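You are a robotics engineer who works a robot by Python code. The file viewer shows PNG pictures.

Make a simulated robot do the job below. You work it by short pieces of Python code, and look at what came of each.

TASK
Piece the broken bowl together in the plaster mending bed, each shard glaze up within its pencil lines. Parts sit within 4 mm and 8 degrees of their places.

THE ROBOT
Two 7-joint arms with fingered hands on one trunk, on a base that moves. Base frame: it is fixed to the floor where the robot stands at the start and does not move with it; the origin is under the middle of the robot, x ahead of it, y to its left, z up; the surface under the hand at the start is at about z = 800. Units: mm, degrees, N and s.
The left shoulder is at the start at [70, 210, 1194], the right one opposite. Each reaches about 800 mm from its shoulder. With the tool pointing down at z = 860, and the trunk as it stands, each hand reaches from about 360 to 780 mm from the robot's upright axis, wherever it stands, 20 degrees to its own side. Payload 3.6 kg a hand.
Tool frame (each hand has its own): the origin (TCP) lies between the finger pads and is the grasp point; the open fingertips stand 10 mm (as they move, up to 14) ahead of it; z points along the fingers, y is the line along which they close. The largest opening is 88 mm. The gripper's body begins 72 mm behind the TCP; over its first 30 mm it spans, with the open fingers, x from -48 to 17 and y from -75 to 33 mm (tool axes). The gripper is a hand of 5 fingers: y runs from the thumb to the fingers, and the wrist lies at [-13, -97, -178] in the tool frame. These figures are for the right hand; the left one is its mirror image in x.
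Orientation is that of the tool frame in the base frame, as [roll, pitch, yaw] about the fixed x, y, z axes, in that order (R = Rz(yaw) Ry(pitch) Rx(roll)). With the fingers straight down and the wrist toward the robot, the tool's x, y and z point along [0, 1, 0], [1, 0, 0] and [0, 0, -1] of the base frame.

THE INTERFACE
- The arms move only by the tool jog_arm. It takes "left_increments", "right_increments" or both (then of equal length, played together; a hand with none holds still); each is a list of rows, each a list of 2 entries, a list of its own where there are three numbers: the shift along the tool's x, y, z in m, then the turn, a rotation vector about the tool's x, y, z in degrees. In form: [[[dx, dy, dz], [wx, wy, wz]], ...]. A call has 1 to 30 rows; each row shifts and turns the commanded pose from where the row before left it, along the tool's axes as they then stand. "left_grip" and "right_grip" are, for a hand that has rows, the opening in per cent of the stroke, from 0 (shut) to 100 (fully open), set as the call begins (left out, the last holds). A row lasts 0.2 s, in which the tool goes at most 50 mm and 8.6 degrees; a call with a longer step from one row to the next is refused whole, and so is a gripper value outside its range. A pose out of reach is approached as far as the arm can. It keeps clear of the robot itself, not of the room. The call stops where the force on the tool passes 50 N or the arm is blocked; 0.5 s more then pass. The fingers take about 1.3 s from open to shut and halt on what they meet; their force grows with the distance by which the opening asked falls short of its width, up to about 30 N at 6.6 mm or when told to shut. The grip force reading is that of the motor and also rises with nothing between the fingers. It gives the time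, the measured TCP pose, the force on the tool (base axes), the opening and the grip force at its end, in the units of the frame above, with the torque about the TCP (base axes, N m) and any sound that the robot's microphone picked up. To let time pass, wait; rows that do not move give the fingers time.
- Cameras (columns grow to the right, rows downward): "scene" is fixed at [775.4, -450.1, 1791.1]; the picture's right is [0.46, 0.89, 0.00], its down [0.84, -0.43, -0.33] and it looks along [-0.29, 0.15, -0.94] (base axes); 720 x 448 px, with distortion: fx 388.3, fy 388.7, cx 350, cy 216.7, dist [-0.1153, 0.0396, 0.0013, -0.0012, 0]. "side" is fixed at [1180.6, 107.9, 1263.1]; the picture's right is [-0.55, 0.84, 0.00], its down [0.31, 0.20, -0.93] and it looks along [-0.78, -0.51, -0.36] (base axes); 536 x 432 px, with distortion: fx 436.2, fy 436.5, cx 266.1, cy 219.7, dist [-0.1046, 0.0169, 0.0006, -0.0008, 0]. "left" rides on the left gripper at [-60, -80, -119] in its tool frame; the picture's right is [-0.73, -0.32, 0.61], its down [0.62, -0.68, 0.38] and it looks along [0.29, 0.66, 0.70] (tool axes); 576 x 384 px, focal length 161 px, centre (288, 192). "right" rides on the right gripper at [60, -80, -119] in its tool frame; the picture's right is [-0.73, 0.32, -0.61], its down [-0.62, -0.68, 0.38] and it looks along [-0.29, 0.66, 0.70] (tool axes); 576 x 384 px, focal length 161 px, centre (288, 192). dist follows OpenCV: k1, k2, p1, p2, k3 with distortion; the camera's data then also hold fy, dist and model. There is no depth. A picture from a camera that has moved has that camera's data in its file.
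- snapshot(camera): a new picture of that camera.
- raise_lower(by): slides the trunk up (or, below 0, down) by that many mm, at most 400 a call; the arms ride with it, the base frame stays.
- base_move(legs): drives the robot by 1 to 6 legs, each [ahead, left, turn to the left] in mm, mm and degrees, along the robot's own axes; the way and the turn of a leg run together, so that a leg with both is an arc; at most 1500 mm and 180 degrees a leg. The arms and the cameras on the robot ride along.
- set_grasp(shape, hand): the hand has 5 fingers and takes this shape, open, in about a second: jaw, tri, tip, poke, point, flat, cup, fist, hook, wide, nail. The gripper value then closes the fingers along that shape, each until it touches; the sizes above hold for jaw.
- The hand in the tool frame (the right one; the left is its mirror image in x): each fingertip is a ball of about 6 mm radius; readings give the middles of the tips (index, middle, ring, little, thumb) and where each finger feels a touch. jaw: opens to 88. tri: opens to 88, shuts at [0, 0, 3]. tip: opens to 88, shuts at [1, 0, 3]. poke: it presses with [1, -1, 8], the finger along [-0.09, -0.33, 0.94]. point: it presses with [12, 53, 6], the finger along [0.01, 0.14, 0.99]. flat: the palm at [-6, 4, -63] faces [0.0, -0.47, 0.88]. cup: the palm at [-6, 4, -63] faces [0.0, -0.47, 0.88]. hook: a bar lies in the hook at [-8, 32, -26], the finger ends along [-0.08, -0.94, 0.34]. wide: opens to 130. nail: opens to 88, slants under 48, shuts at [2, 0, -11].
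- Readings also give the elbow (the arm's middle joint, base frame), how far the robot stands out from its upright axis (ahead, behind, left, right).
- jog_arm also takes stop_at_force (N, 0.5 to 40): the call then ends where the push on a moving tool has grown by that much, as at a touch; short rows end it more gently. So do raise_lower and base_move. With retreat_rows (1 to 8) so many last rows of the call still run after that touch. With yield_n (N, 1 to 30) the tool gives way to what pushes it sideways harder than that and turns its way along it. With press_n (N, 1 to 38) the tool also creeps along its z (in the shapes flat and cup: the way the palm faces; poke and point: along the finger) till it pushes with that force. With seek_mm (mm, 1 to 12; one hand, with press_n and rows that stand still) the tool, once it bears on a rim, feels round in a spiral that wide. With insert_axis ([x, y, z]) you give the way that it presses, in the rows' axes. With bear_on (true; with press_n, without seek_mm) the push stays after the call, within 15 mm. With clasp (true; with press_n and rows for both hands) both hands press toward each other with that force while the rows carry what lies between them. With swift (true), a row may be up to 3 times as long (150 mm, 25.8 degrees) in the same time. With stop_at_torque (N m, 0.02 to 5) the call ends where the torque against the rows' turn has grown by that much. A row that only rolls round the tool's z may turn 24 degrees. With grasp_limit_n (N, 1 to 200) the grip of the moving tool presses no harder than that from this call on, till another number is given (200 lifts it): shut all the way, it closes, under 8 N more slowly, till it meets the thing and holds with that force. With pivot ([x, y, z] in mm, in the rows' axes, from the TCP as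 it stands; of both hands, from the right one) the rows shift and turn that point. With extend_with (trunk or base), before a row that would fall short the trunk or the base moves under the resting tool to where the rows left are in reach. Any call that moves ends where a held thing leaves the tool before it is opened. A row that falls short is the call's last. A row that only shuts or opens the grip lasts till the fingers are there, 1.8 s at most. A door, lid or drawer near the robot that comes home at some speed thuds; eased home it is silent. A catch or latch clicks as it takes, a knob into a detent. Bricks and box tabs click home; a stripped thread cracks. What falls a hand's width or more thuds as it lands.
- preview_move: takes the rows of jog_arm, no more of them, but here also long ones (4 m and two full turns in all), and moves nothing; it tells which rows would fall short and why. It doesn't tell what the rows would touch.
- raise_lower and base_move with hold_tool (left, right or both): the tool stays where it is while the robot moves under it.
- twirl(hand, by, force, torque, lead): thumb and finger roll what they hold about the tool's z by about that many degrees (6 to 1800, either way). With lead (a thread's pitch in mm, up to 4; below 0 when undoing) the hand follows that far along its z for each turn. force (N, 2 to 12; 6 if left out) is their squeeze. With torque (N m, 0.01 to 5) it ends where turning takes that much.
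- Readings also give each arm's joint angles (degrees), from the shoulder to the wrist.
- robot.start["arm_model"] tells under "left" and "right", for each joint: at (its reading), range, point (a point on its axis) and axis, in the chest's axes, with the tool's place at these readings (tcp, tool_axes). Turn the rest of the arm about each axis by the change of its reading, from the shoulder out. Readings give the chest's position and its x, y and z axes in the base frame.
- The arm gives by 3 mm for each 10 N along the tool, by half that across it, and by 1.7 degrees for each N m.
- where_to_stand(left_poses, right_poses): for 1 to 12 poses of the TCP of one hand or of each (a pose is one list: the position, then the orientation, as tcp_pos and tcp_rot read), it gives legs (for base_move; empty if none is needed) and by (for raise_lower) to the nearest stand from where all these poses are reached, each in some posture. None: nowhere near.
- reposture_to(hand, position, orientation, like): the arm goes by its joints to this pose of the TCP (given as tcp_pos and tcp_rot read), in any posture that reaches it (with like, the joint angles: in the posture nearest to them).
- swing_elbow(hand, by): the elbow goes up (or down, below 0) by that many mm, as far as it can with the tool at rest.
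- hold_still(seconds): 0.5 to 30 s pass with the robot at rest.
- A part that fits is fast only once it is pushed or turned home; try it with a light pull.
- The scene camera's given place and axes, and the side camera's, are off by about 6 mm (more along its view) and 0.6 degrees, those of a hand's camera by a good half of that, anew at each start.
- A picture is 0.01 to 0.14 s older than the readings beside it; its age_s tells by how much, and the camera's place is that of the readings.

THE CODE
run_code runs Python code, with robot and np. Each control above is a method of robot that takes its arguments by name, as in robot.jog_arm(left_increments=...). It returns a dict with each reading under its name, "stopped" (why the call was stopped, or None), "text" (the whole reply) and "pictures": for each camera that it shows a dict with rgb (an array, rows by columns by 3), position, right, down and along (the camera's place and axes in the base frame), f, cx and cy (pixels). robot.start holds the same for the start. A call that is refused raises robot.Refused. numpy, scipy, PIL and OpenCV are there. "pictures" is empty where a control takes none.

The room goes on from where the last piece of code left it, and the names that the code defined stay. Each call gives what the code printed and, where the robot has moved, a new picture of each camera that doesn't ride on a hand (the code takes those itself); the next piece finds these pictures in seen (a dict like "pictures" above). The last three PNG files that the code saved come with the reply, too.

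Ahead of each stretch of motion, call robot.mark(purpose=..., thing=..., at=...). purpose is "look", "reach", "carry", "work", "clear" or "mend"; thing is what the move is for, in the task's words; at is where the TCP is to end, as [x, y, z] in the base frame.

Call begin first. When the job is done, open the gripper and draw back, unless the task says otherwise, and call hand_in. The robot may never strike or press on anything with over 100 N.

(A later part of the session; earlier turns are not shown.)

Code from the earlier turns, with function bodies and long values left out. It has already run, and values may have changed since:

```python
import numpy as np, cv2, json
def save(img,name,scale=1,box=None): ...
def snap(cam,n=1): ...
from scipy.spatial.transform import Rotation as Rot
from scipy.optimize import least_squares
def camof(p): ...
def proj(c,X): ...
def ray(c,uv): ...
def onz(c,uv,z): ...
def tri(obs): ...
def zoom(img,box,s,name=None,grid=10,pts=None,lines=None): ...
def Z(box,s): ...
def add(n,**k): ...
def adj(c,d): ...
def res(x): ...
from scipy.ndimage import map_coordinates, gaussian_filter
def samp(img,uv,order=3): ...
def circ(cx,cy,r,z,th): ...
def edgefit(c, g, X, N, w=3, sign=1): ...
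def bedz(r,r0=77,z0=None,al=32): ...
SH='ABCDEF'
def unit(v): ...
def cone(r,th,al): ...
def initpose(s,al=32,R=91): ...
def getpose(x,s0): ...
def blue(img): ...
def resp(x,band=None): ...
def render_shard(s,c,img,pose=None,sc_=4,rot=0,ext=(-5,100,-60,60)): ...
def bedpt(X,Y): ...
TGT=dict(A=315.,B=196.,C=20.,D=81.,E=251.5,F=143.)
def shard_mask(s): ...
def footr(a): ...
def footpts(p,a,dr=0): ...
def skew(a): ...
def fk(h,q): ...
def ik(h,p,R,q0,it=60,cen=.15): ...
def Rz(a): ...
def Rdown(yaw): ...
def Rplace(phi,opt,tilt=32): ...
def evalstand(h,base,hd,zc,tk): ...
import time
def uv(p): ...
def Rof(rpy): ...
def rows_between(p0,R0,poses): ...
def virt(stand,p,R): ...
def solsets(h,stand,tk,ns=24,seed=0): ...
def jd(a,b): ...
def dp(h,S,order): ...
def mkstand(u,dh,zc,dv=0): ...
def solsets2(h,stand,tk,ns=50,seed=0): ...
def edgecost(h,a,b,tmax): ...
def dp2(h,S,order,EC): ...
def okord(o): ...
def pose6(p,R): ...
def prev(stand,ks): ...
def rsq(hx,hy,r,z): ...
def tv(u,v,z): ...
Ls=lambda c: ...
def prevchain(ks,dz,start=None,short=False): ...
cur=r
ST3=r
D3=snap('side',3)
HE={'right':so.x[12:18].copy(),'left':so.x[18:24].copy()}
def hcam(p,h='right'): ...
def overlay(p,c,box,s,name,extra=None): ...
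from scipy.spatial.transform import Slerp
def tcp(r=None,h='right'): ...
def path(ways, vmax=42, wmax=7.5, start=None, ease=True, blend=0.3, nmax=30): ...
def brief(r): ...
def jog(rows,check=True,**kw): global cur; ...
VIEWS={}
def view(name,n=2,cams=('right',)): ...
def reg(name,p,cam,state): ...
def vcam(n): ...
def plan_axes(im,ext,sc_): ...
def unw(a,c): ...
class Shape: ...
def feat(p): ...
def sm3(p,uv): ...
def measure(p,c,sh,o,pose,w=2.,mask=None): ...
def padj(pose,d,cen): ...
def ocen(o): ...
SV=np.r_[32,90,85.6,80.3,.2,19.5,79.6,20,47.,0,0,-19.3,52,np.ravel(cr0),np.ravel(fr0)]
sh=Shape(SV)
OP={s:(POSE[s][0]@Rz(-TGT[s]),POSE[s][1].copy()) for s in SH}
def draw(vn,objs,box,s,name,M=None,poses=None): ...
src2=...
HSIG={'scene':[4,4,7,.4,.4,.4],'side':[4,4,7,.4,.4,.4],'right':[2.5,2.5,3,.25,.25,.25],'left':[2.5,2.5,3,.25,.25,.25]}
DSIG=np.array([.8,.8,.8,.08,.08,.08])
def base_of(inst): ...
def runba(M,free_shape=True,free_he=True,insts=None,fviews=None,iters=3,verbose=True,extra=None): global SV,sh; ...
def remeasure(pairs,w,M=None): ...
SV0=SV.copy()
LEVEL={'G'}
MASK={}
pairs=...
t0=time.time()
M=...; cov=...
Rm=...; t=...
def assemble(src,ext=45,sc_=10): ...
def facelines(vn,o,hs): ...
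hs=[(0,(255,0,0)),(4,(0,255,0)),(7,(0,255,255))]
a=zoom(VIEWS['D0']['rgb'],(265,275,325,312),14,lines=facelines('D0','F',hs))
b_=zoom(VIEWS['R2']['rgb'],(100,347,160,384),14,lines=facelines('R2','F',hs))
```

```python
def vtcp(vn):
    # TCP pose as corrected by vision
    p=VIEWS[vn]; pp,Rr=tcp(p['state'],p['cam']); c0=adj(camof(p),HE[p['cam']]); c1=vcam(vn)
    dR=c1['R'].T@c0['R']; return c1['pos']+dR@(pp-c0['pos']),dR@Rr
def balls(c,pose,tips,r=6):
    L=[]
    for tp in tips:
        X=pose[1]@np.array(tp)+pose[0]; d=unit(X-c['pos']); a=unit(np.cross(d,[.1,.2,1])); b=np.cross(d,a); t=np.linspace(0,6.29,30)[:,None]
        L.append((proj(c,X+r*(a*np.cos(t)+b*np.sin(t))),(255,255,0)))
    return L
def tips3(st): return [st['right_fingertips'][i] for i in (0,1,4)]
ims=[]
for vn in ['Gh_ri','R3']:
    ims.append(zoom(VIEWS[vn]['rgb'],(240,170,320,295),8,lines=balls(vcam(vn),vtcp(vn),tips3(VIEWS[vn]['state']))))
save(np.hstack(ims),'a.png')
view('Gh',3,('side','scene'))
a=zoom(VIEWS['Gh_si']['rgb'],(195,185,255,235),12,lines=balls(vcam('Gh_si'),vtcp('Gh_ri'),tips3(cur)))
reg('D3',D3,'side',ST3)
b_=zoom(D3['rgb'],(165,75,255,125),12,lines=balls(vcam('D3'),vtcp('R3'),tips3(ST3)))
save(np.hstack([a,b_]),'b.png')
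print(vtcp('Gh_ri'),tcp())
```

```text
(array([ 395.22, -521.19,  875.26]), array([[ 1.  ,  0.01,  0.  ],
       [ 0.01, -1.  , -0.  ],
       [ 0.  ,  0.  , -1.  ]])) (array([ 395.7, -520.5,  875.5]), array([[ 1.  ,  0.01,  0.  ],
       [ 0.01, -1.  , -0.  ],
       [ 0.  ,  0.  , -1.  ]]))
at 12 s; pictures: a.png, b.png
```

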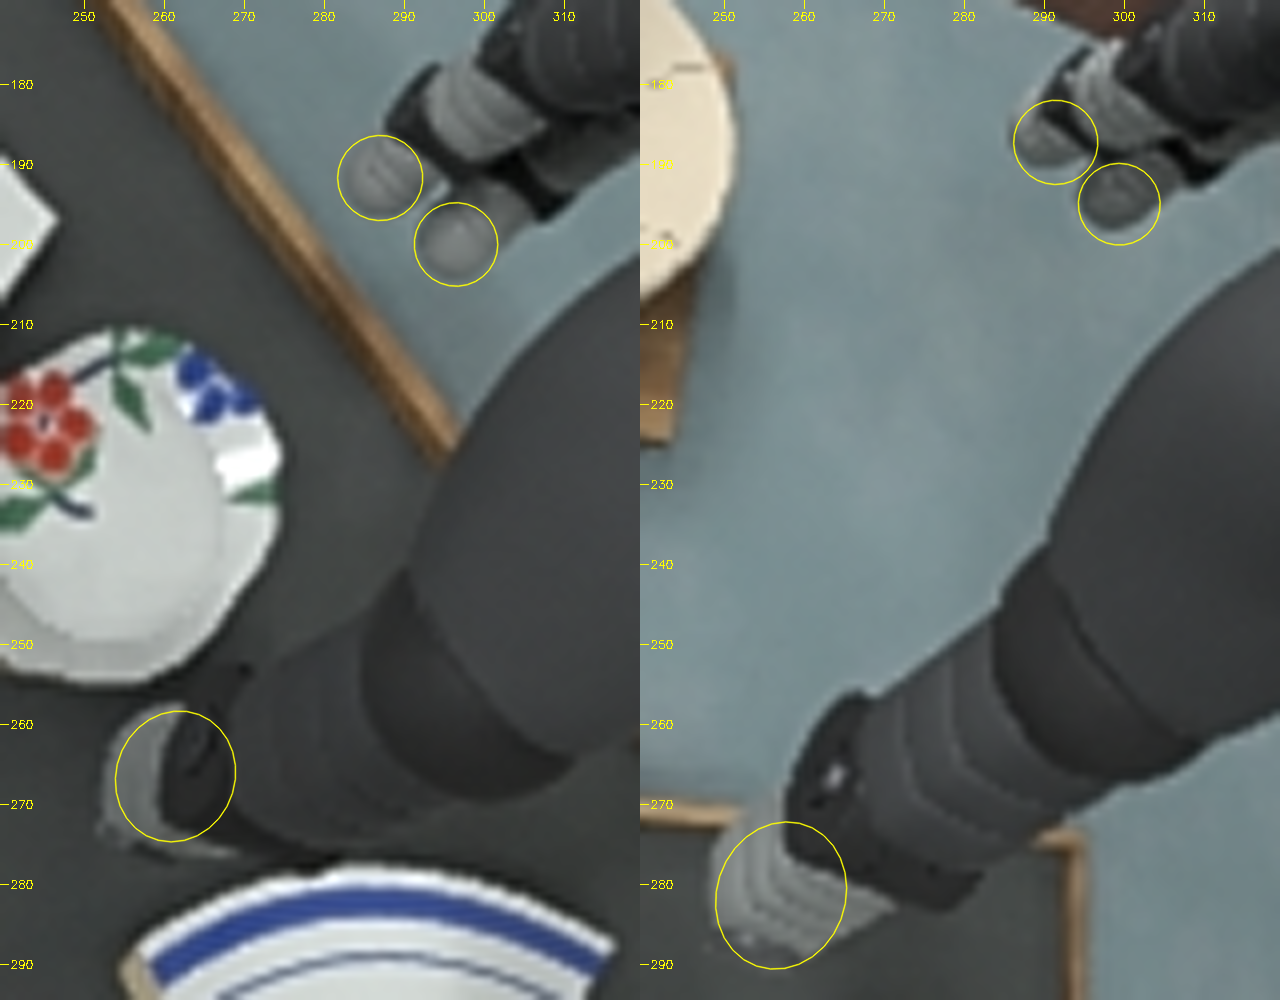

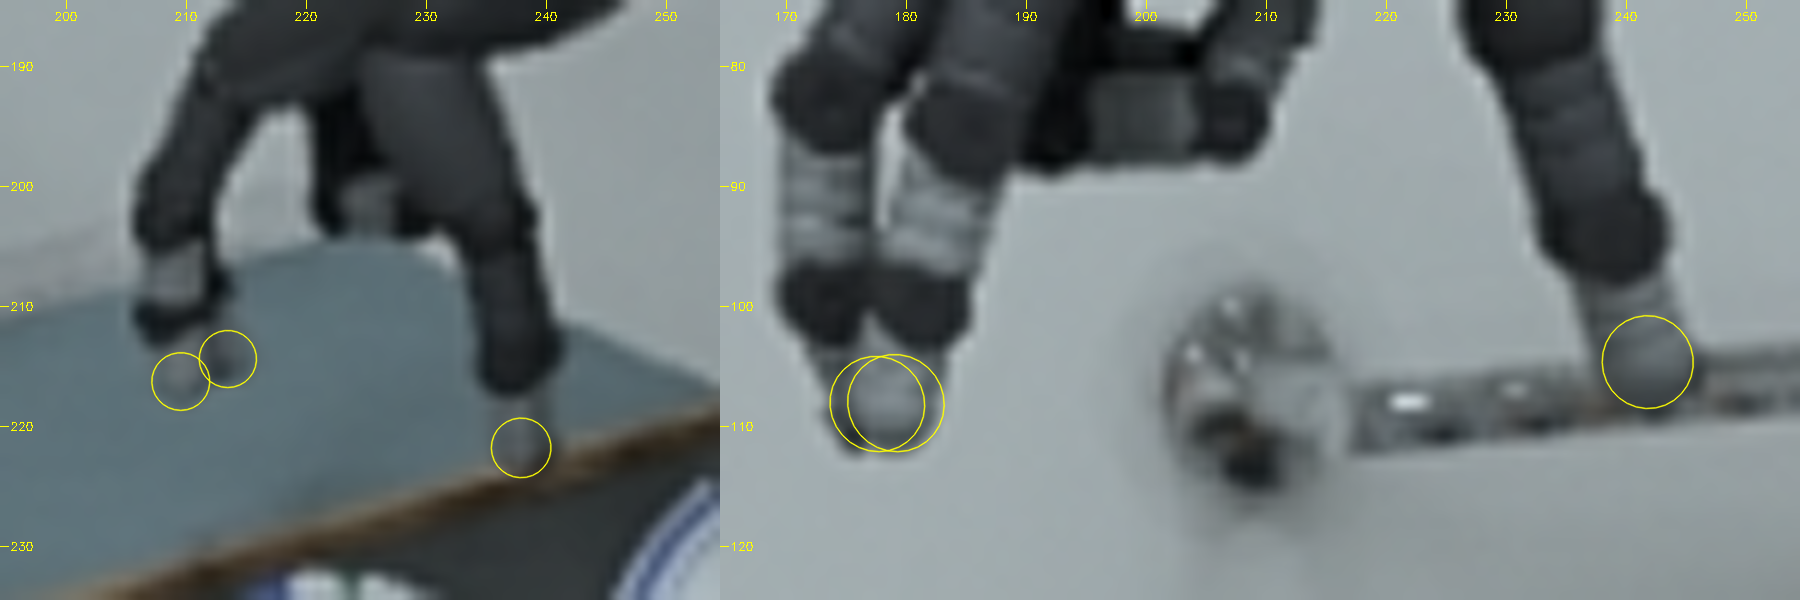

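```python
def newview(name,insts,cams=('right',),n=2,ws=(3,2,1.2),free=()):
    global M
    view(name,n,cams); vs=[name+'_'+c[:2] for c in cams]
    prs=[(v,o) for v in vs for o in insts]
    for w in ws:
        M=remeasure(prs,w,M); Ms={k:M[k] for k in prs if k in M}
        cov,st_=runba(Ms,free_shape=False,free_he=False,insts=list(free),verbose=False)
    print({k:(len(v),round(1.48*float(np.median(abs(v))),2)) for k,v in st_.items()})
    if 'right' in cams:
        a=vtcp(name+'_ri'); print('vision tcp',a[0],Rot.from_matrix(a[1]).as_euler('xyz',degrees=True),'vs reading',a[0]-tcp()[0])
    return cov
Gc=OP['G'][0]@[0,0,26*sh.tn]+OP['G'][1]
Rg=Rdown(-109.5+30); pg=np.array([Gc[0],Gc[1],824.2])
rows=path([(pg+[0,0,18],Rg),(pg,Rg)],start=vtcp('Gh_ri'),vmax=16,wmax=4); print(len(rows))
jog(rows)
newview('Gd',['A','D','E','G'])
print(pg)
c=vcam('Gd_ri'); im=draw('Gd_ri',['A','D','E','G'],(150,130,350,384),4,'a.png',M)
```

```text
5
t 13.7 stop None pos [400.1, -523.9, 825.2] rot [-179.5, 0.2, 10.6] F [-0.4, -0.6, -0.3] T [0.0, 0.06, -0.02] w 69.0 ff 0.1
   tips [[7.7, 40.5, 2.9], [-7.2, 39.9, 2.5], [-0.2, -41.0, 2.5]] q [-30.3, 46.5, 37.1, 66.6, 59.8, -38.4, -5.9] chest [651.2, 183.6, 1279.0]
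    right joints allow a turn about the tool's z of [80.0, -50.0]
{('Gd_ri', 'A'): (57, 0.11), ('Gd_ri', 'D'): (77, 0.11), ('Gd_ri', 'E'): (32, 0.14), ('Gd_ri', 'G'): (20, 0.47)}
vision tcp [ 400.19 -523.87  824.95] [-179.64    0.09   10.54] vs reading [ 0.09  0.03 -0.25]
[ 398.06 -523.83  824.2 ]
at 14 s; pictures: scene, side, a.png
```

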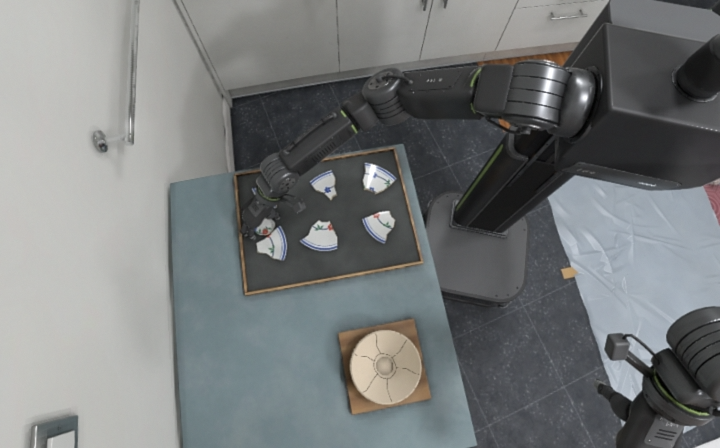

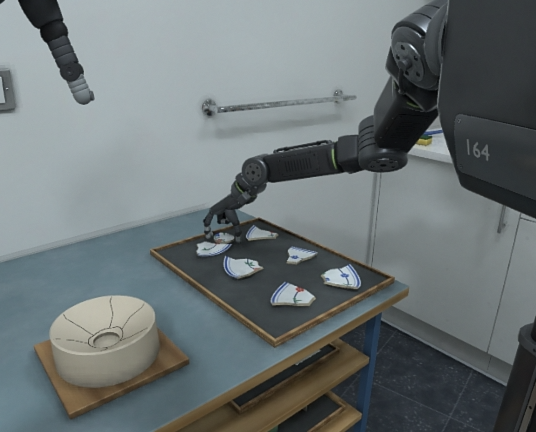

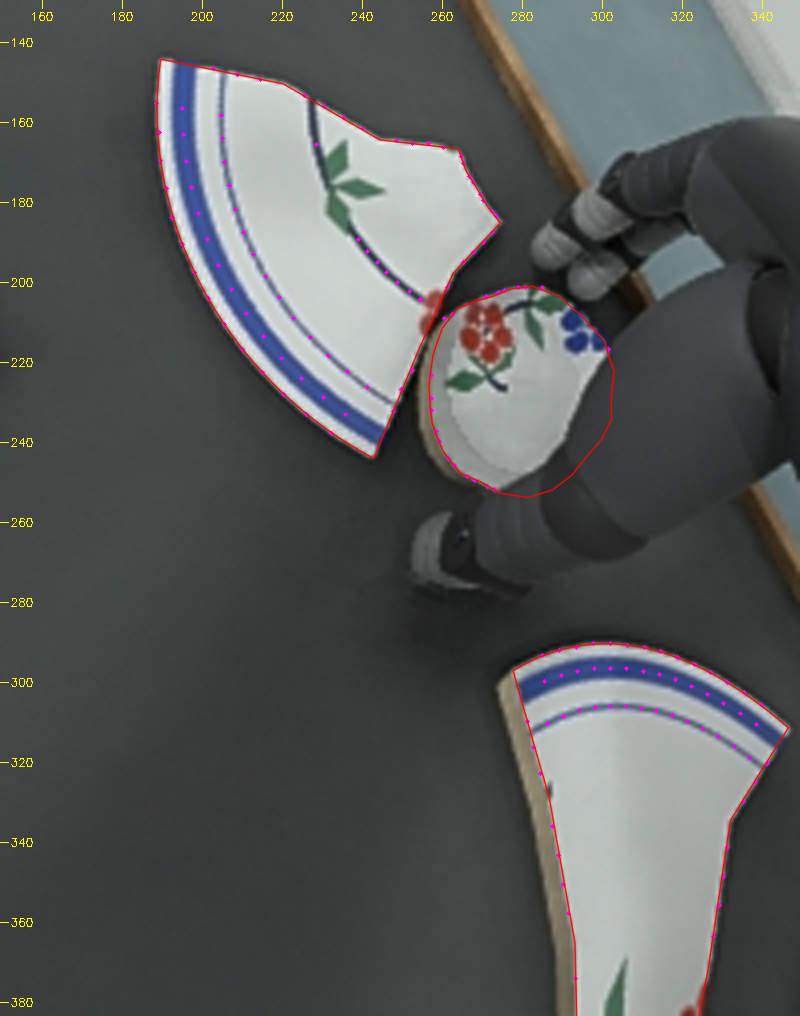

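```python
def cmdpose(n=7):
    p,Rr=tcp(); tips=np.array(cur['right_fingertips']); out=[]
    for i in range(n):
        d=np.ones(3)*(i/n-.5)
        r=robot.preview_move(right_increments=[[(Rr.T@d/1000).tolist(),[0,0,0]]])
        k=[k for k in r if 'fingertips' in k][0]
        out.append(np.array(r[k])-d-tips@Rr.T)
    return np.mean(out,0)
o=cmdpose(); print(o, tcp()[0])
print(cur['text'])
```

```text
[[ 399.21 -523.27  824.35]
 [ 400.25 -523.69  823.89]
 [ 400.27 -523.47  823.59]
 [ 399.72 -523.96  824.25]
 [ 400.11 -523.64  823.5 ]] [ 400.1 -523.9  825.2]
time: 13.7
left_tcp_pos: [1020.5, -213.5, 1235.3]
left_tcp_rot: [-179.9, -0.1, 50.7]
left_contact_force: [0.0, 0.0, 0.1]
left_wrist_torque: [0.0, 0.03, -0.01]
left_gripper_width: 87.9
left_finger_force: 0.1
left_shape: jaw
left_fingertips: [[-4.7, 49.3, 2.2], [9.7, 50.0, 3.3], [22.6, 49.7, 0.4], [36.3, 47.9, -15.6], [0.1, -49.6, 2.1]]
left_joint angles: [115.9, 6.7, -97.4, 85.8, 79.5, -80.7, 80.7]
left_elbow: [1058.5, 135.3, 1409.9]
right_tcp_pos: [400.1, -523.9, 825.2]
right_tcp_rot: [-179.5, 0.2, 10.6]
right_contact_force: [-0.4, -0.6, -0.3]
right_wrist_torque: [0.0, 0.06, -0.02]
right_gripper_width: 69.0
right_finger_force: 0.1
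right_shape: tri
right_fingertips: [[7.7, 40.5, 2.9], [-7.2, 39.9, 2.5], [-21.4, -6.1, -47.5], [-29.9, -7.5, -51.8], [-0.2, -41.0, 2.5]]
right_joint angles: [-30.3, 46.5, 37.1, 66.6, 59.8, -38.4, -5.9]
right_elbow: [359.4, -149.7, 1096.4]
right joints allow a turn about the tool's z of: [80.0, -50.0]
trunk travel left (down, up): [-815.0, 125.0]
robot x, y, heading: [647.0, 188.2, -39.2]
stands out: [603.0, 267.0, 275.0, 761.0]
chest position: [651.2, 183.6, 1279.0]
chest axes: [[0.7735, -0.6338, -0.0019], [0.6338, 0.7735, 0.0021], [0.0001, -0.0028, 1.0]]
at 14 s; pictures: scene, side
```

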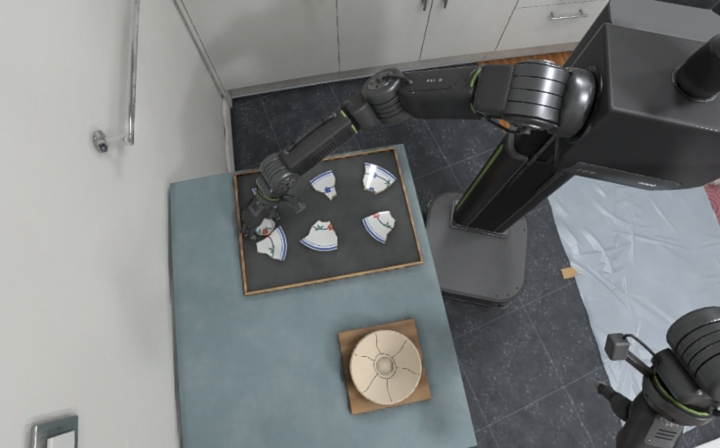

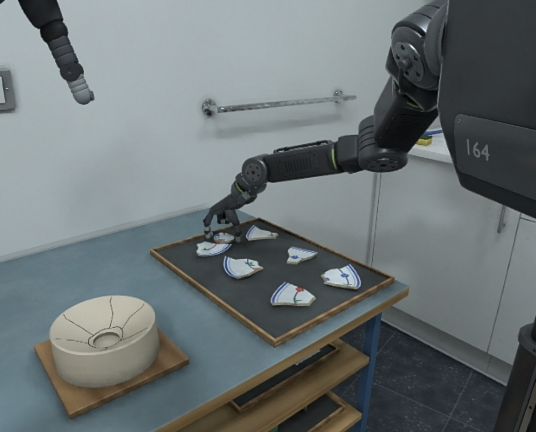

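```python
def drow(d,w=(0,0,0),R_=None):
    R_=tcp()[1] if R_ is None else R_
    return [(R_.T@np.array(d,float)/1000).tolist(),(R_.T@np.array(w,float)).tolist()]
ZR=[[0,0,0],[0,0,0]]
jog([drow([-2,0,-.4])]+[ZR]*6,right_grip=0,grasp_limit_n=6)
newview('Gg',['A','D','E'])
draw('Gg_ri',['A','D','G'],(220,170,330,290),8,'a.png',M)
```

```text
t 15.6 stop None pos [397.0, -523.8, 823.3] rot [-179.5, 0.2, 10.6] F [0.4, -0.3, 0.2] T [0.02, -0.02, 0.0] w 48.0 ff 5.9
   tips [[7.6, 26.5, 3.0], [-7.3, 28.3, 2.5], [-0.5, -33.5, 3.1]] q [-30.1, 46.5, 37.0, 65.9, 60.2, -38.2, -6.6] chest [651.1, 183.6, 1279.0]
    left_mean force [-0.12, -0.24, 0.01]
    right_mean force [-0.04, -0.09, -0.08]
    right_touch [[6.0, 22.9, 3.3], [-7.5, 23.9, 3.1], None, None, [0.6, -28.8, 3.3]]
    right joints allow a turn about the tool's z of [80.0, -40.0]
{('Gg_ri', 'A'): (57, 0.13), ('Gg_ri', 'D'): (76, 0.1), ('Gg_ri', 'E'): (30, 0.11)}
vision tcp [ 396.49 -523.73  823.94] [-179.64    0.1    10.58] vs reading [-0.51  0.07  0.64]
at 16 s; pictures: scene, side, a.png
```

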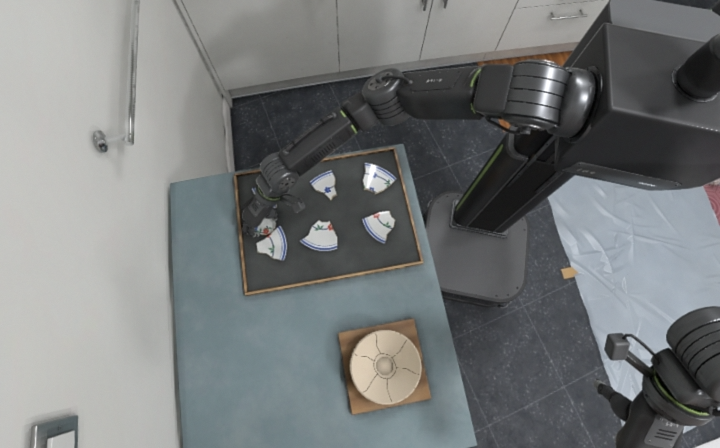

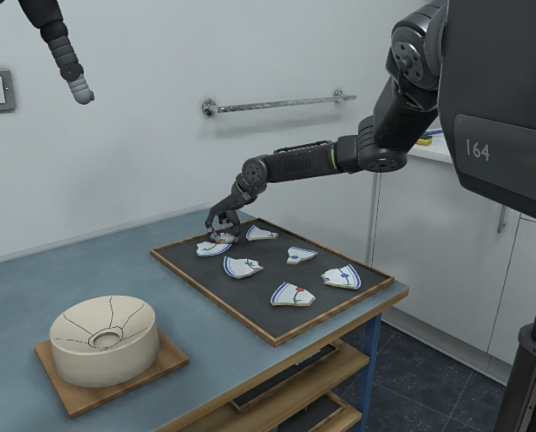

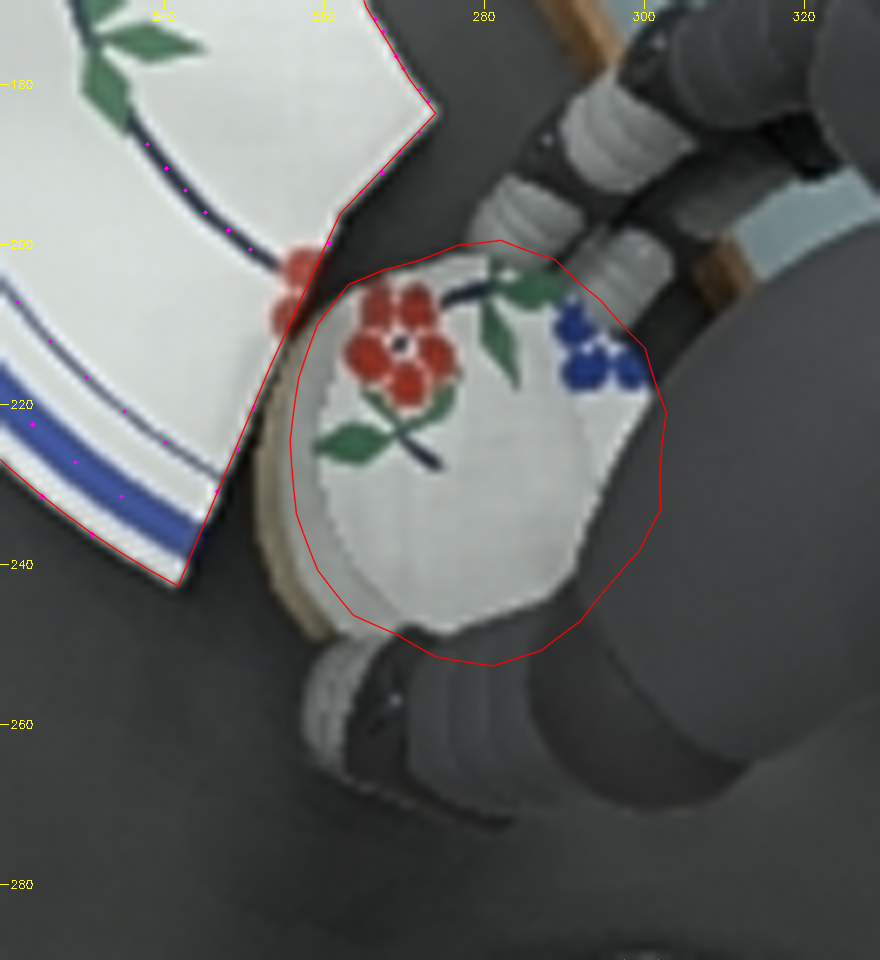

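```python
def cmd():
    o=cmdpose(5); return o.mean(0),tcp()[1]
bedp=OP['bed'][1]
robot.mark(purpose="carry",thing="foot shard of the bowl",at=[846,-409,857])
p0,R0_=cmd(); print(p0)
Rp=Rdown(30); tgt=np.r_[bedp[:2],874]+Rp@[0,2.5,0]
def mixR(Ra,Rb,f): return Slerp([0,1],Rot.from_matrix([Ra,Rb]))(f).as_matrix()
ways=[(p0+[0,0,35],R0_),(p0+(tgt-p0)*[.3,.3,0]+[0,0,105],mixR(R0_,Rp,.35)),(np.r_[tgt[:2],925],Rp),(tgt,Rp)]
rows=path(ways,start=(p0,R0_),vmax=35,wmax=7,blend=.6); print(len(rows))
jog(rows)
view('Gp',3,('right','left','scene','side'))
a=zoom(VIEWS['Gp_ri']['rgb'],(170,130,370,330),5); save(a,'a.png')
zoom(VIEWS['Gp_le']['rgb'],(410,150,576,280),7,'b.png'); zoom(VIEWS['Gp_si']['rgb'],(28,265,198,405),7,'c.png')
```

```text
[ 397.97 -523.72  823.64]
19
t 20.1 stop None pos [847.9, -407.3, 876.1] rot [-179.8, 0.0, 120.1] F [-0.3, -0.3, -0.3] T [-0.02, 0.01, 0.0] w 48.6 ff 5.4
   tips [[7.1, 27.1, 4.2], [-7.3, 28.3, 2.5], [-0.5, -33.5, 3.1]] q [34.0, 46.2, -33.8, 65.7, 90.0, -70.5, -74.8] chest [653.1, 183.3, 1279.7]
    right_touch [[5.6, 23.5, 3.7], [-7.0, 24.6, 3.3], None, None, [1.4, -28.7, 3.1]]
    right joints allow a turn about the tool's z of [110.0, -20.0]
at 20 s; pictures: scene, side, a.png, b.png, c.png
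```

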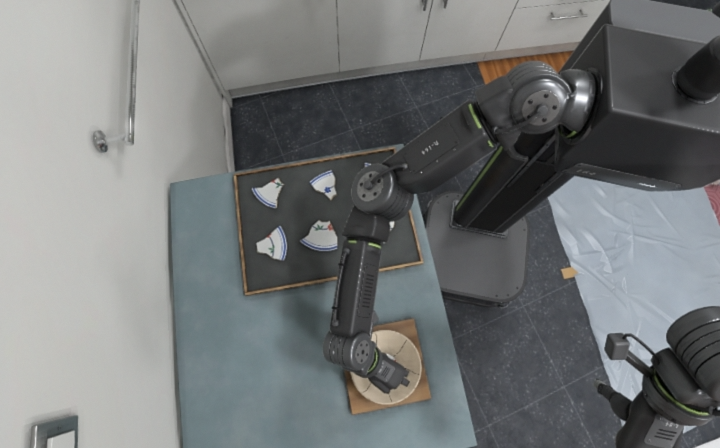

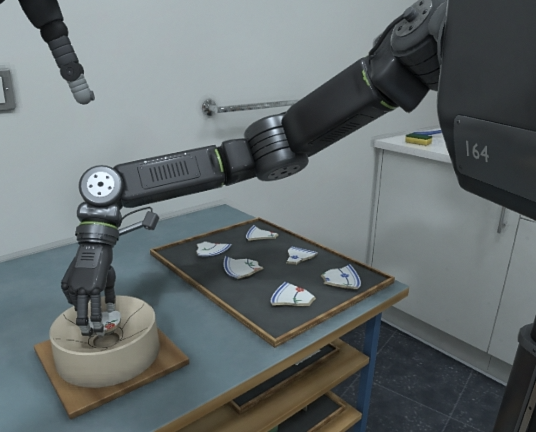

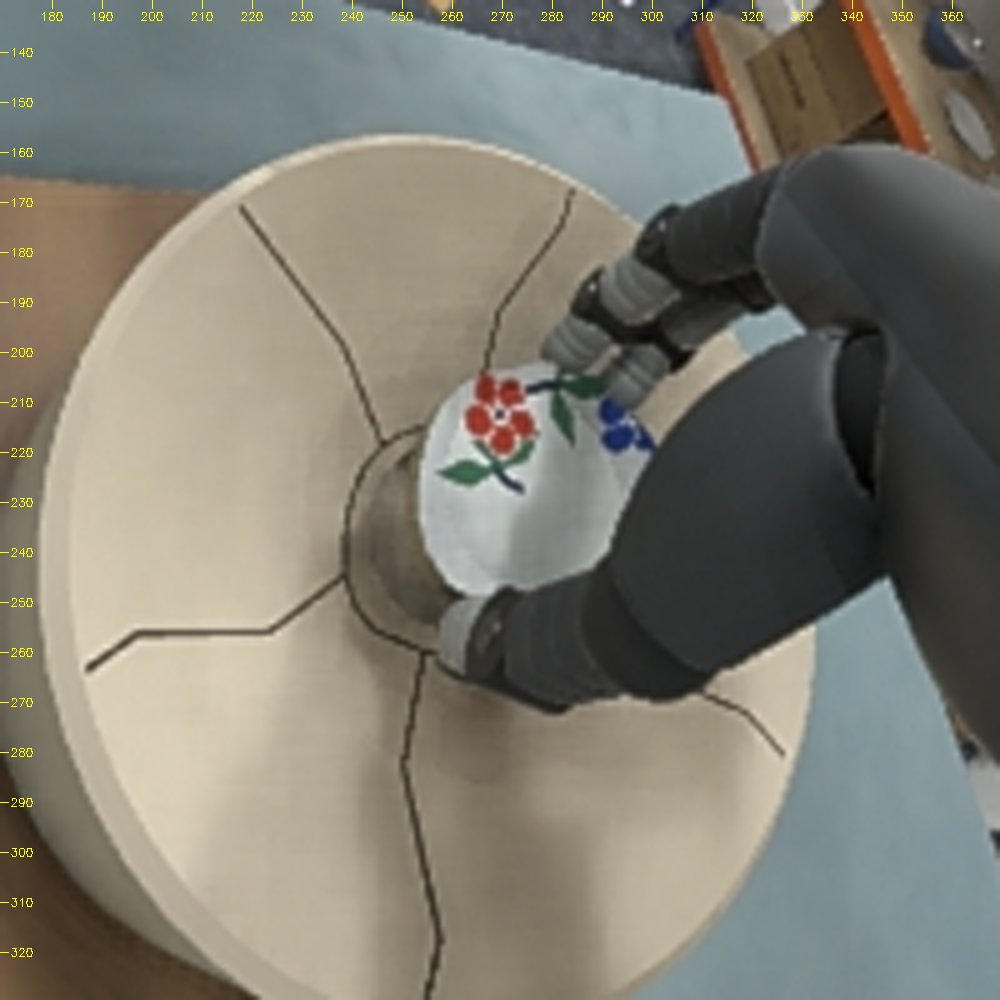

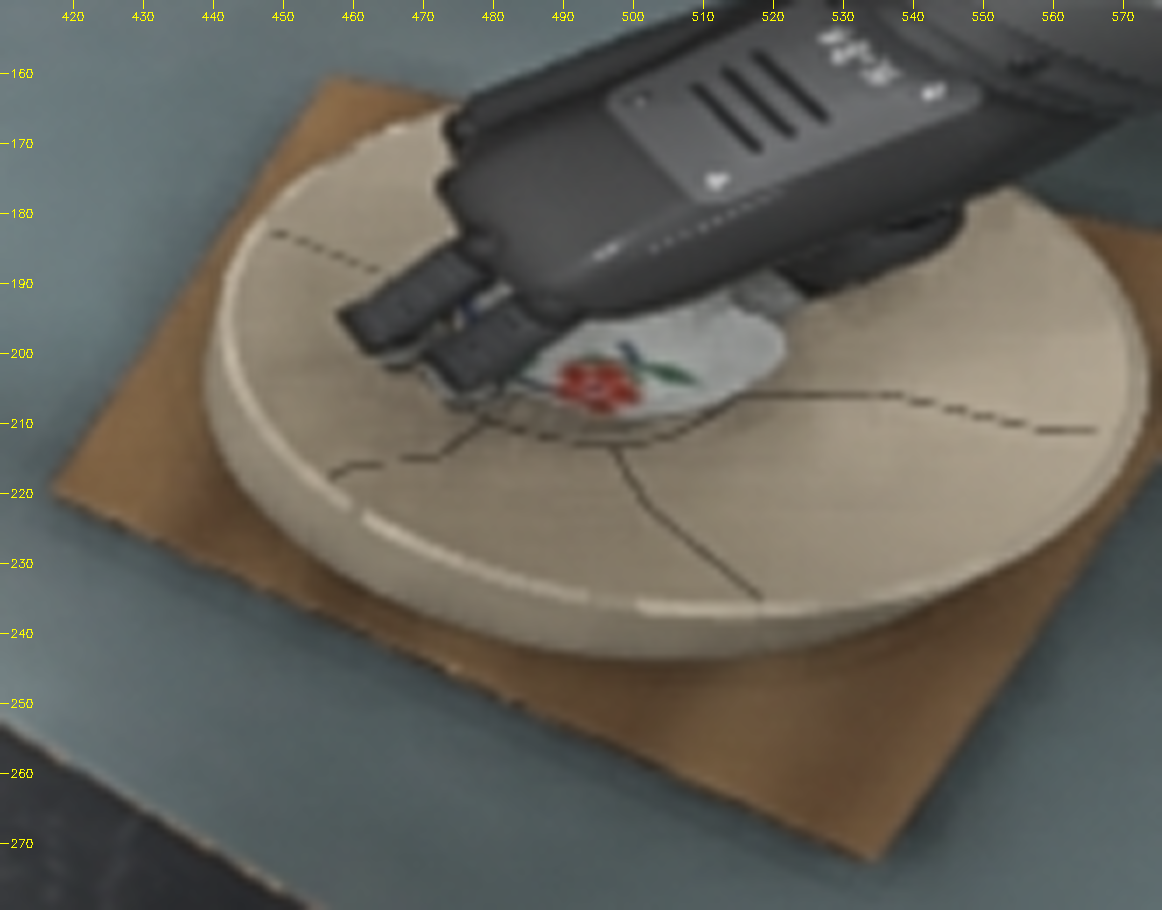

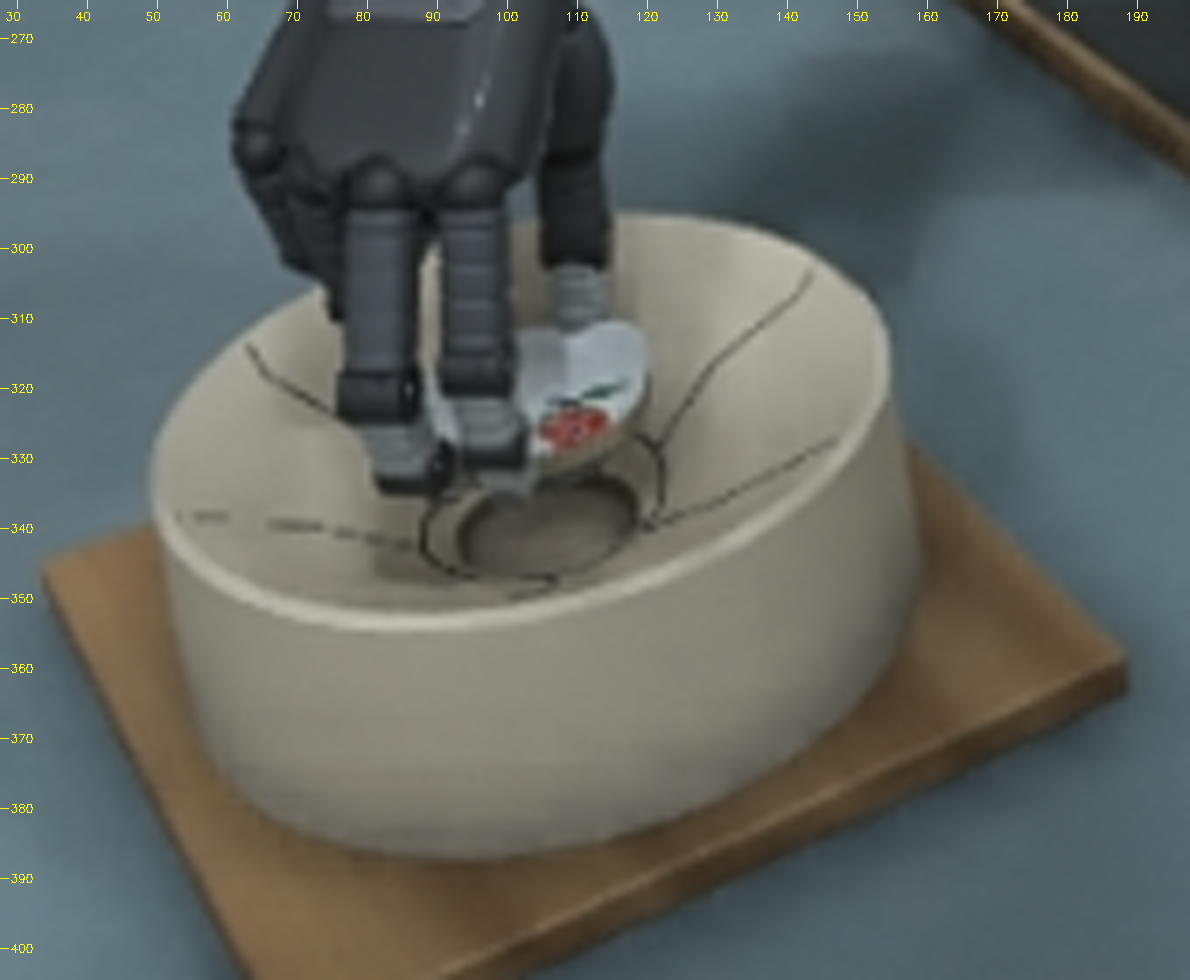

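```python
src3=r'''
def chroma(f):
    s=f.sum(-1)+60; return np.stack([(f[...,0]-f[...,1])/s,(f[...,2]-f[...,1])/s],-1)
TEX={}
def maketex(o,vn,inst=None):
    sc_=4; ol=sh.outline(o)[:,:2]; lo=ol.min(0)-4; hi=ol.max(0)+4
    X,Y=np.meshgrid(np.arange(lo[0],hi[0],1/sc_),np.arange(lo[1],hi[1],1/sc_)); xy=np.stack([X,Y],-1)
    m=np.zeros(X.shape,np.uint8); cv2.fillPoly(m,[np.round((ol-lo)*sc_).astype(np.int32)],1); dist=cv2.distanceTransform(m,cv2.DIST_L2,3)/sc_
    Rm,t=OP[inst or o]; P3=sh.up(xy,o=='G'); f=samp(VIEWS[vn]['f32'],proj(vcam(vn),P3@Rm.T+t))
    wh=np.median(f[(dist>2)&(f.min(-1)>140)],0); f=f/wh; f[dist<.8]=1
    ink=(np.ptp(f,axis=-1)>.12); near=cv2.dilate(ink.astype(np.uint8),np.ones((17,17),np.uint8))>0
    f[~near]=1
    sel=(dist>1.2)&near; sel[::2]=False; sel[:,::2]=False
    TEX[o]=dict(f=f,P=P3[sel],sel=sel)
def fitobj(inst,vns,init,ws=(3,2,1.2),dense=True,verbose=True,prior=(6,6)):
    o=base_of(inst); pose=init; cen=ocen(o); cs={v:vcam(v) for v in vns}
    for w in ws:
        ms={v:measure(VIEWS[v],cs[v],sh,o,pose,w,MASK.get((v,inst))) for v in vns}; Xc=sh.curves(o)[0]
        D={}
        if dense and o in TEX:
            T=TEX[o]
            for v in vns:
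                c=cs[v]; pc=pose[0]@cen+pose[1]; J=np.stack([proj(c,pc+pose[0][:,k])-proj(c,pc) for k in (0,1)]); mmpx=1/np.sqrt(abs(np.linalg.det(J)))
                bl=max(0,(w-1.2)*.6); sg=np.sqrt(max(.01,(.6*mmpx)**2-.7**2+(bl*mmpx)**2))*4
                f=gaussian_filter(T['f'],(sg,sg,0))[T['sel']]
                img=VIEWS[v]['f32']; img=gaussian_filter(img,(bl,bl,0)) if bl else img
                cur_=samp(img,proj(c,T['P']@pose[0].T+pose[1]),1)
                wi=(np.ptp(f,axis=1)<.08)&(cur_.min(1)>115)
                if wi.sum()<20: continue
                wh=np.median(cur_[wi],0); ref=chroma(f*wh)
                occ=(cur_.max(1)<95)&(np.ptp(cur_,axis=1)<14); 
                D[v]=(chroma(img),ref,~occ,.5/mmpx)
        def f(d):
            Rm,t=padj(pose,d,cen); r=[d/np.repeat(prior,3)]
            for v in vns:
                m=ms[v]
                if m: r.append(((proj(cs[v],Xc[m['idx']]@Rm.T+t)-m['e'])*m['n']).sum(1)/m['sig'])
                if v in D:
                    ch,ref,ok,k=D[v]; r.append(((samp(ch,proj(cs[v],T['P'][ok]@Rm.T+t),1)-ref[ok])/.03*k).ravel())
            return np.concatenate(r)
        s_=least_squares(f,np.zeros(6),loss='cauchy',f_scale=1.3,diff_step=None,x_scale=1.,jac=lambda d:np.stack([(f(d+e*.05)-f(d-e*.05))/.1 for e in np.eye(6)],1),max_nfev=12)
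        pose=padj(pose,s_.x,cen)
    for v in vns:
        if ms[v]: M[v,inst]=ms[v]
    OP[inst]=pose; sd=np.sqrt(np.diag(np.linalg.inv(s_.jac.T@s_.jac)))
    if verbose: print(inst,'edges',{v:(len(ms[v]['idx']) if ms[v] else 0) for v in vns},'dense',list(D),'sd',sd)
    return pose
def mul(a,b): return a[0]@b[0],a[0]@b[1]+a[1]
def inv(a): return a[0].T,-a[0].T@a[1]
def T_(pR): return pR[1],pR[0]
THK=6.8
def seat(o): return np.eye(3),OP['bed'][1]+[0,0,THK]
def err(inst):
    o=base_of(inst); Rm,t=OP[inst]; S=seat(o); c=ocen(o); d=Rm@c+t-(c+S[1]); w=np.degrees(Rot.from_matrix(Rm).as_rotvec())
    if o=='G': print(inst,'offset xyz',d,'rot',w); return d,w
    F=Rz(TGT[o]); print(inst,'offset radial,tangential,z',F.T@d,'|d|',round(float(np.linalg.norm(d)),1),'rot about radial,tangential,z',F.T@w); return d,w
'''
exec(src3)
maketex('G','Gh_ri')
prs=[('Gp_ri','bed'),('Gp_le','bed'),('Gp_si','bed'),('Gp_sc','bed')]
for w in (3,2,1.2):
    M=remeasure(prs,w,M); cov,st_=runba({k:M[k] for k in prs if k in M},False,False,insts=[],verbose=False)
print({k:(len(v),round(1.48*float(np.median(abs(v))),2)) for k,v in st_.items()},vtcp('Gp_ri')[0],tcp()[0],VIEWS['Gp_le']['d'])
fitobj('G@g',['Gg_ri'],(OP['G'][0],OP['G'][1]+[0,2,0]))
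hg=mul(inv(T_(vtcp('Gg_ri'))),OP['G@g'])
print('moved by grip',OP['G@g'][0]@ocen('G')+OP['G@g'][1]-OP['G'][0]@ocen('G')-OP['G'][1],Rot.from_matrix(OP['G@g'][0]).as_euler('xyz',degrees=True))
fitobj('G@h',['Gp_ri','Gp_le','Gp_si'],mul(T_(vtcp('Gp_ri')),hg),ws=(4,3,2,1.2,1.2)); err('G@h')
draw('Gp_ri',['bed','G@h'] if 0 else ['bed'],(170,130,370,330),5,'a.png',M)
def draw(vn,objs,box,s,name=None,M=None):
    c=vcam(vn); L=[]
    for o in objs:
        Rm,t=OP[o]
        if o=='bed':
            Ls_=[sh.up(np.vstack([np.linspace(a,b,5) for a,b in zip(P[:-1],P[1:])])) for P in sh.cr+sh.inn]; Ls_=[l[np.hypot(l[:,0],l[:,1])<78] for l in Ls_]+[circ(0,0,sh.bR,sh.bh,np.linspace(0,6.284,90))]
        else: Ls_=[sh.outline(base_of(o))]
        for l in Ls_:
            W=l@Rm.T+t
            if ((W-c['pos'])@c['R'][2]).min()>15: L.append((proj(c,W),(255,0,0) if o!='bed' else (0,160,0)))
    E=[m['e'] for (v,o),m in M.items() if v==vn and o in objs] if M else []
    return zoom(VIEWS[vn]['rgb'],box,s,name,lines=L,pts=np.vstack(E) if E else None,grid=20)
draw('Gp_ri',['bed','G@h'],(170,130,370,330),5,'a.png',M)
save(np.hstack([draw('Gp_le',['G@h'],(465,175,535,225),10,None,M),draw('Gp_si',['G@h'],(70,300,140,350),10,None,M)]),'b.png')
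```

```text
{('Gp_ri', 'bed'): (90, 0.2), ('Gp_le', 'bed'): (80, 0.14), ('Gp_si', 'bed'): (79, 0.15), ('Gp_sc', 'bed'): (72, 0.15)} [ 848.65 -407.96  876.37] [ 847.9 -407.3  876.1] [ 0.77  0.13 -0.14  0.02 -0.05  0.02]
Traceback (most recent call last):
  File "code39", line 65, in <module>
    fitobj('G@g',['Gg_ri'],(OP['G'][0],OP['G'][1]+[0,2,0]))
    ~~~~~~^^^^^^^^^^^^^^^^^^^^^^^^^^^^^^^^^^^^^^^^^^^^^^^^^
  File "code7", line 6, in samp
    return np.stack([map_coordinates(img[...,k],[uv[...,1],uv[...,0]],order=order,mode='nearest') for k in range(3)],-1)
                                     ~~~^^^^^^^
IndexError: index 2 is out of bounds for axis 2 with size 2
at 20 s; pictures: none, as the robot has not moved
```

```python
def samp(img,uv,order=3):
    if img.ndim==2: return map_coordinates(img,[uv[...,1],uv[...,0]],order=order,mode='nearest')
    return np.stack([map_coordinates(img[...,k],[uv[...,1],uv[...,0]],order=order,mode='nearest') for k in range(img.shape[2])],-1)
def draw(vn,objs,box,s,name=None,M=None):
    c=vcam(vn); L=[]
    for o in objs:
        Rm,t=OP[o]
        if o=='bed':
            Ls_=[sh.up(np.vstack([np.linspace(a,b,5) for a,b in zip(P[:-1],P[1:])])) for P in sh.cr+sh.inn]; Ls_=[l[np.hypot(l[:,0],l[:,1])<78] for l in Ls_]+[circ(0,0,sh.bR,sh.bh,np.linspace(0,6.284,90))]
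        else: Ls_=[sh.outline(base_of(o))]
        for l in Ls_:
            W=l@Rm.T+t
            if ((W-c['pos'])@c['R'][2]).min()>15: L.append((proj(c,W),(255,0,0) if o!='bed' else (0,160,0)))
    E=[m['e'] for (v,o),m in M.items() if v==vn and o in objs] if M else []
    return zoom(VIEWS[vn]['rgb'],box,s,name,lines=L,pts=np.vstack(E) if E else None,grid=20)
fitobj('G@g',['Gg_ri'],(OP['G'][0],OP['G'][1]+[0,2,0]))
hg=mul(inv(T_(vtcp('Gg_ri'))),OP['G@g'])
print('moved by grip',OP['G@g'][0]@ocen('G')+OP['G@g'][1]-OP['G'][0]@ocen('G')-OP['G'][1],Rot.from_matrix(OP['G@g'][0]).as_euler('xyz',degrees=True))
fitobj('G@h',['Gp_ri','Gp_le','Gp_si'],mul(T_(vtcp('Gp_ri')),hg),ws=(4,3,2,1.2,1.2)); err('G@h')
draw('Gp_ri',['bed','G@h'],(170,130,370,330),5,'a.png',M)
save(np.hstack([draw('Gp_le',['G@h'],(465,175,535,225),10,None,M),draw('Gp_si',['G@h'],(70,300,140,350),10,None,M)]),'b.png')
```

```text
G@g edges {'Gg_ri': 17} dense ['Gg_ri'] sd [0.16 0.42 0.65 0.41 0.46 0.16]
moved by grip [-0.02  2.95  0.91] [   1.43    1.6  -110.63]
G@h edges {'Gp_ri': 19, 'Gp_le': 14, 'Gp_si': 12} dense ['Gp_ri', 'Gp_le', 'Gp_si'] sd [0.06 0.04 0.12 0.44 0.2  0.16]
G@h offset xyz [ 0.7   1.76 25.75] rot [ 0.5   0.45 -4.93]
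at 20 s; pictures: a.png, b.png
```

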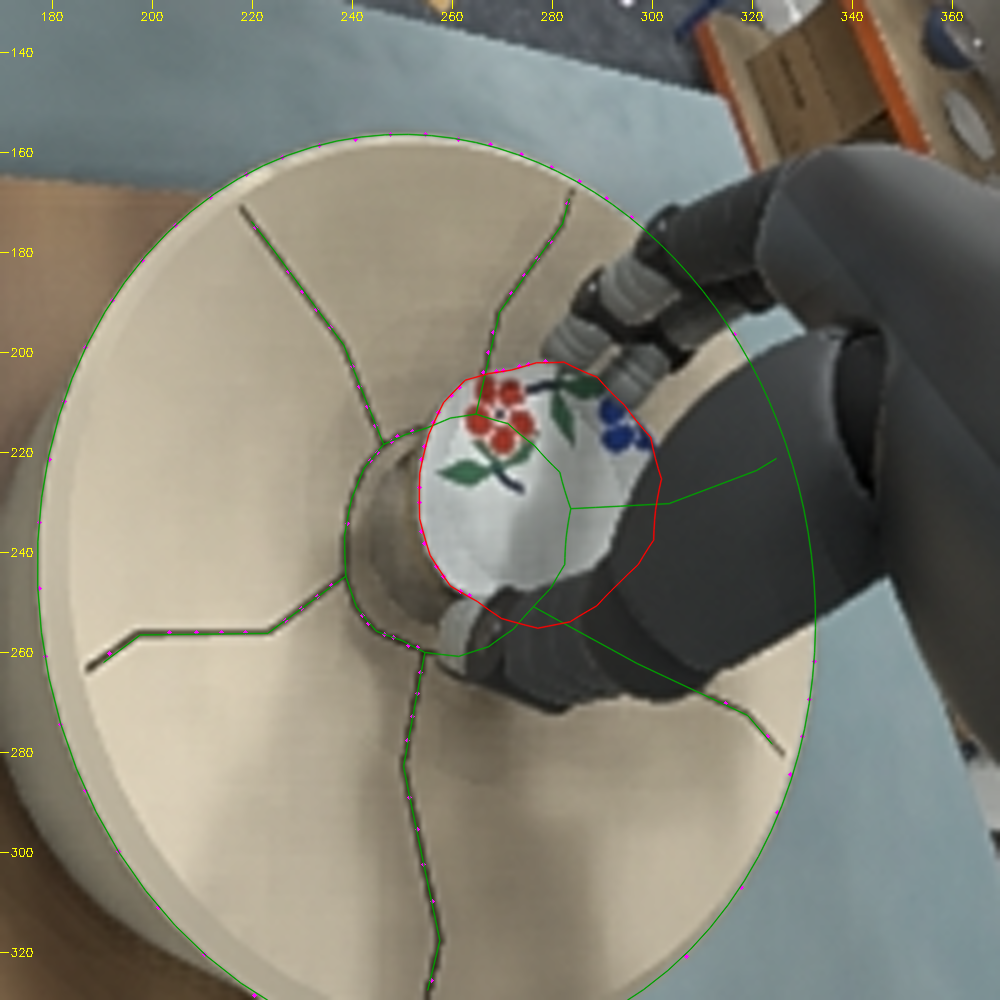

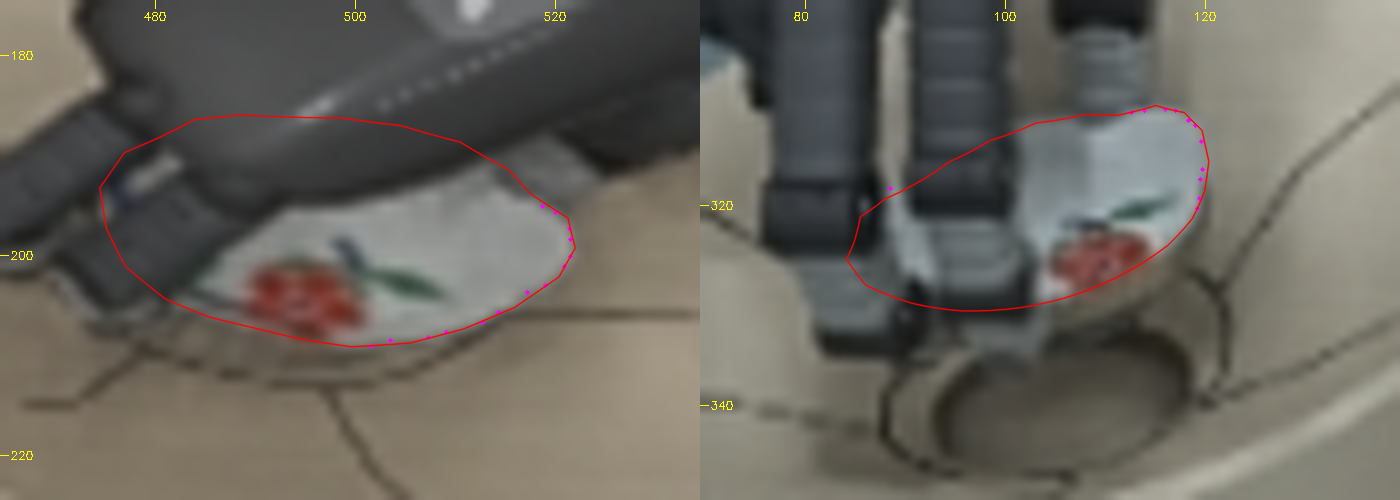

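```python
def goal_tcp(inst,vn,goal):
    # TCP pose that brings the held object to the pose goal
    G_=mul(mul(goal,inv(OP[inst])),T_(vtcp(vn))); return G_[1],G_[0]
S=seat('G'); pt,Rt=goal_tcp('G@h','Gp_ri',(S[0],S[1]+[0,0,6.]))
pc,Rc=cmd(); pv,Rv=vtcp('Gp_ri'); print('cmd',pc,'vis',pv,'goal',pt)
start=((pc+pv)/2,Rv)
rows=path([(pt+[0,0,8],Rt),(pt,Rt)],start=start,vmax=5,wmax=2.5); print(len(rows))
jog(rows,stop_at_force=2.5)
def bedview(name,cams=('right','left','side'),refs=('bed',),n=2):
    global M
    view(name,n,cams); prs=[(name+'_'+c[:2],o) for c in cams for o in refs]
    for w in (3,2,1.2):
        M=remeasure(prs,w,M); cov,st_=runba({k:M[k] for k in prs if k in M},False,False,insts=[],verbose=False)
    print({k:(len(v),round(1.48*float(np.median(abs(v))),2)) for k,v in st_.items()})
    if 'right' in cams: print('vision tcp',vtcp(name+'_ri')[0],'minus reading',vtcp(name+'_ri')[0]-tcp()[0])
hg=mul(inv(T_(vtcp('Gp_ri'))),OP['G@h'])
bedview('Gq')
fitobj('G@h2',['Gq_ri','Gq_le','Gq_si'],mul(T_(vtcp('Gq_ri')),hg),ws=(3,2,1.2,1.2)); err('G@h2')
draw('Gq_ri',['bed','G@h2'],(200,150,340,290),7,'a.png',M)
save(np.hstack([draw('Gq_le',['G@h2'],(465,175,535,225),10,None,M),draw('Gq_si',['G@h2'],(70,305,140,355),10,None,M)]),'b.png')
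```

```text
cmd [ 847.61 -406.51  874.89] vis [ 848.65 -407.96  876.37] goal [ 847.98 -409.51  856.64]
5
t 21.6 stop None pos [847.3, -408.7, 854.9] rot [-179.9, 0.8, 124.8] F [0.0, 0.3, 0.0] T [0.02, 0.02, -0.01] w 46.7 ff 6.0
   tips [[6.9, 26.8, 2.9], [-7.3, 28.3, 2.5], [-0.1, -32.9, 2.3]] q [35.4, 43.3, -34.5, 59.3, 90.1, -72.1, -83.5] chest [653.2, 183.2, 1279.6]
    right_touch [[5.7, 22.9, 3.3], [-6.4, 23.6, 4.0], None, None, [0.1, -27.9, 2.1]]
    right joints allow a turn about the tool's z of [120.0, -20.0]
{('Gq_ri', 'bed'): (79, 0.21), ('Gq_le', 'bed'): (72, 0.14), ('Gq_si', 'bed'): (70, 0.15)}
vision tcp [ 847.57 -408.4   854.13] minus reading [ 0.27  0.3  -0.77]
G@h2 edges {'Gq_ri': 18, 'Gq_le': 14, 'Gq_si': 12} dense ['Gq_ri', 'Gq_le', 'Gq_si'] sd [0.06 0.04 0.11 0.42 0.19 0.15]
G@h2 offset xyz [ 0.72 -0.32  6.55] rot [ 1.51  1.91 -0.13]
at 22 s; pictures: scene, side, a.png, b.png
```

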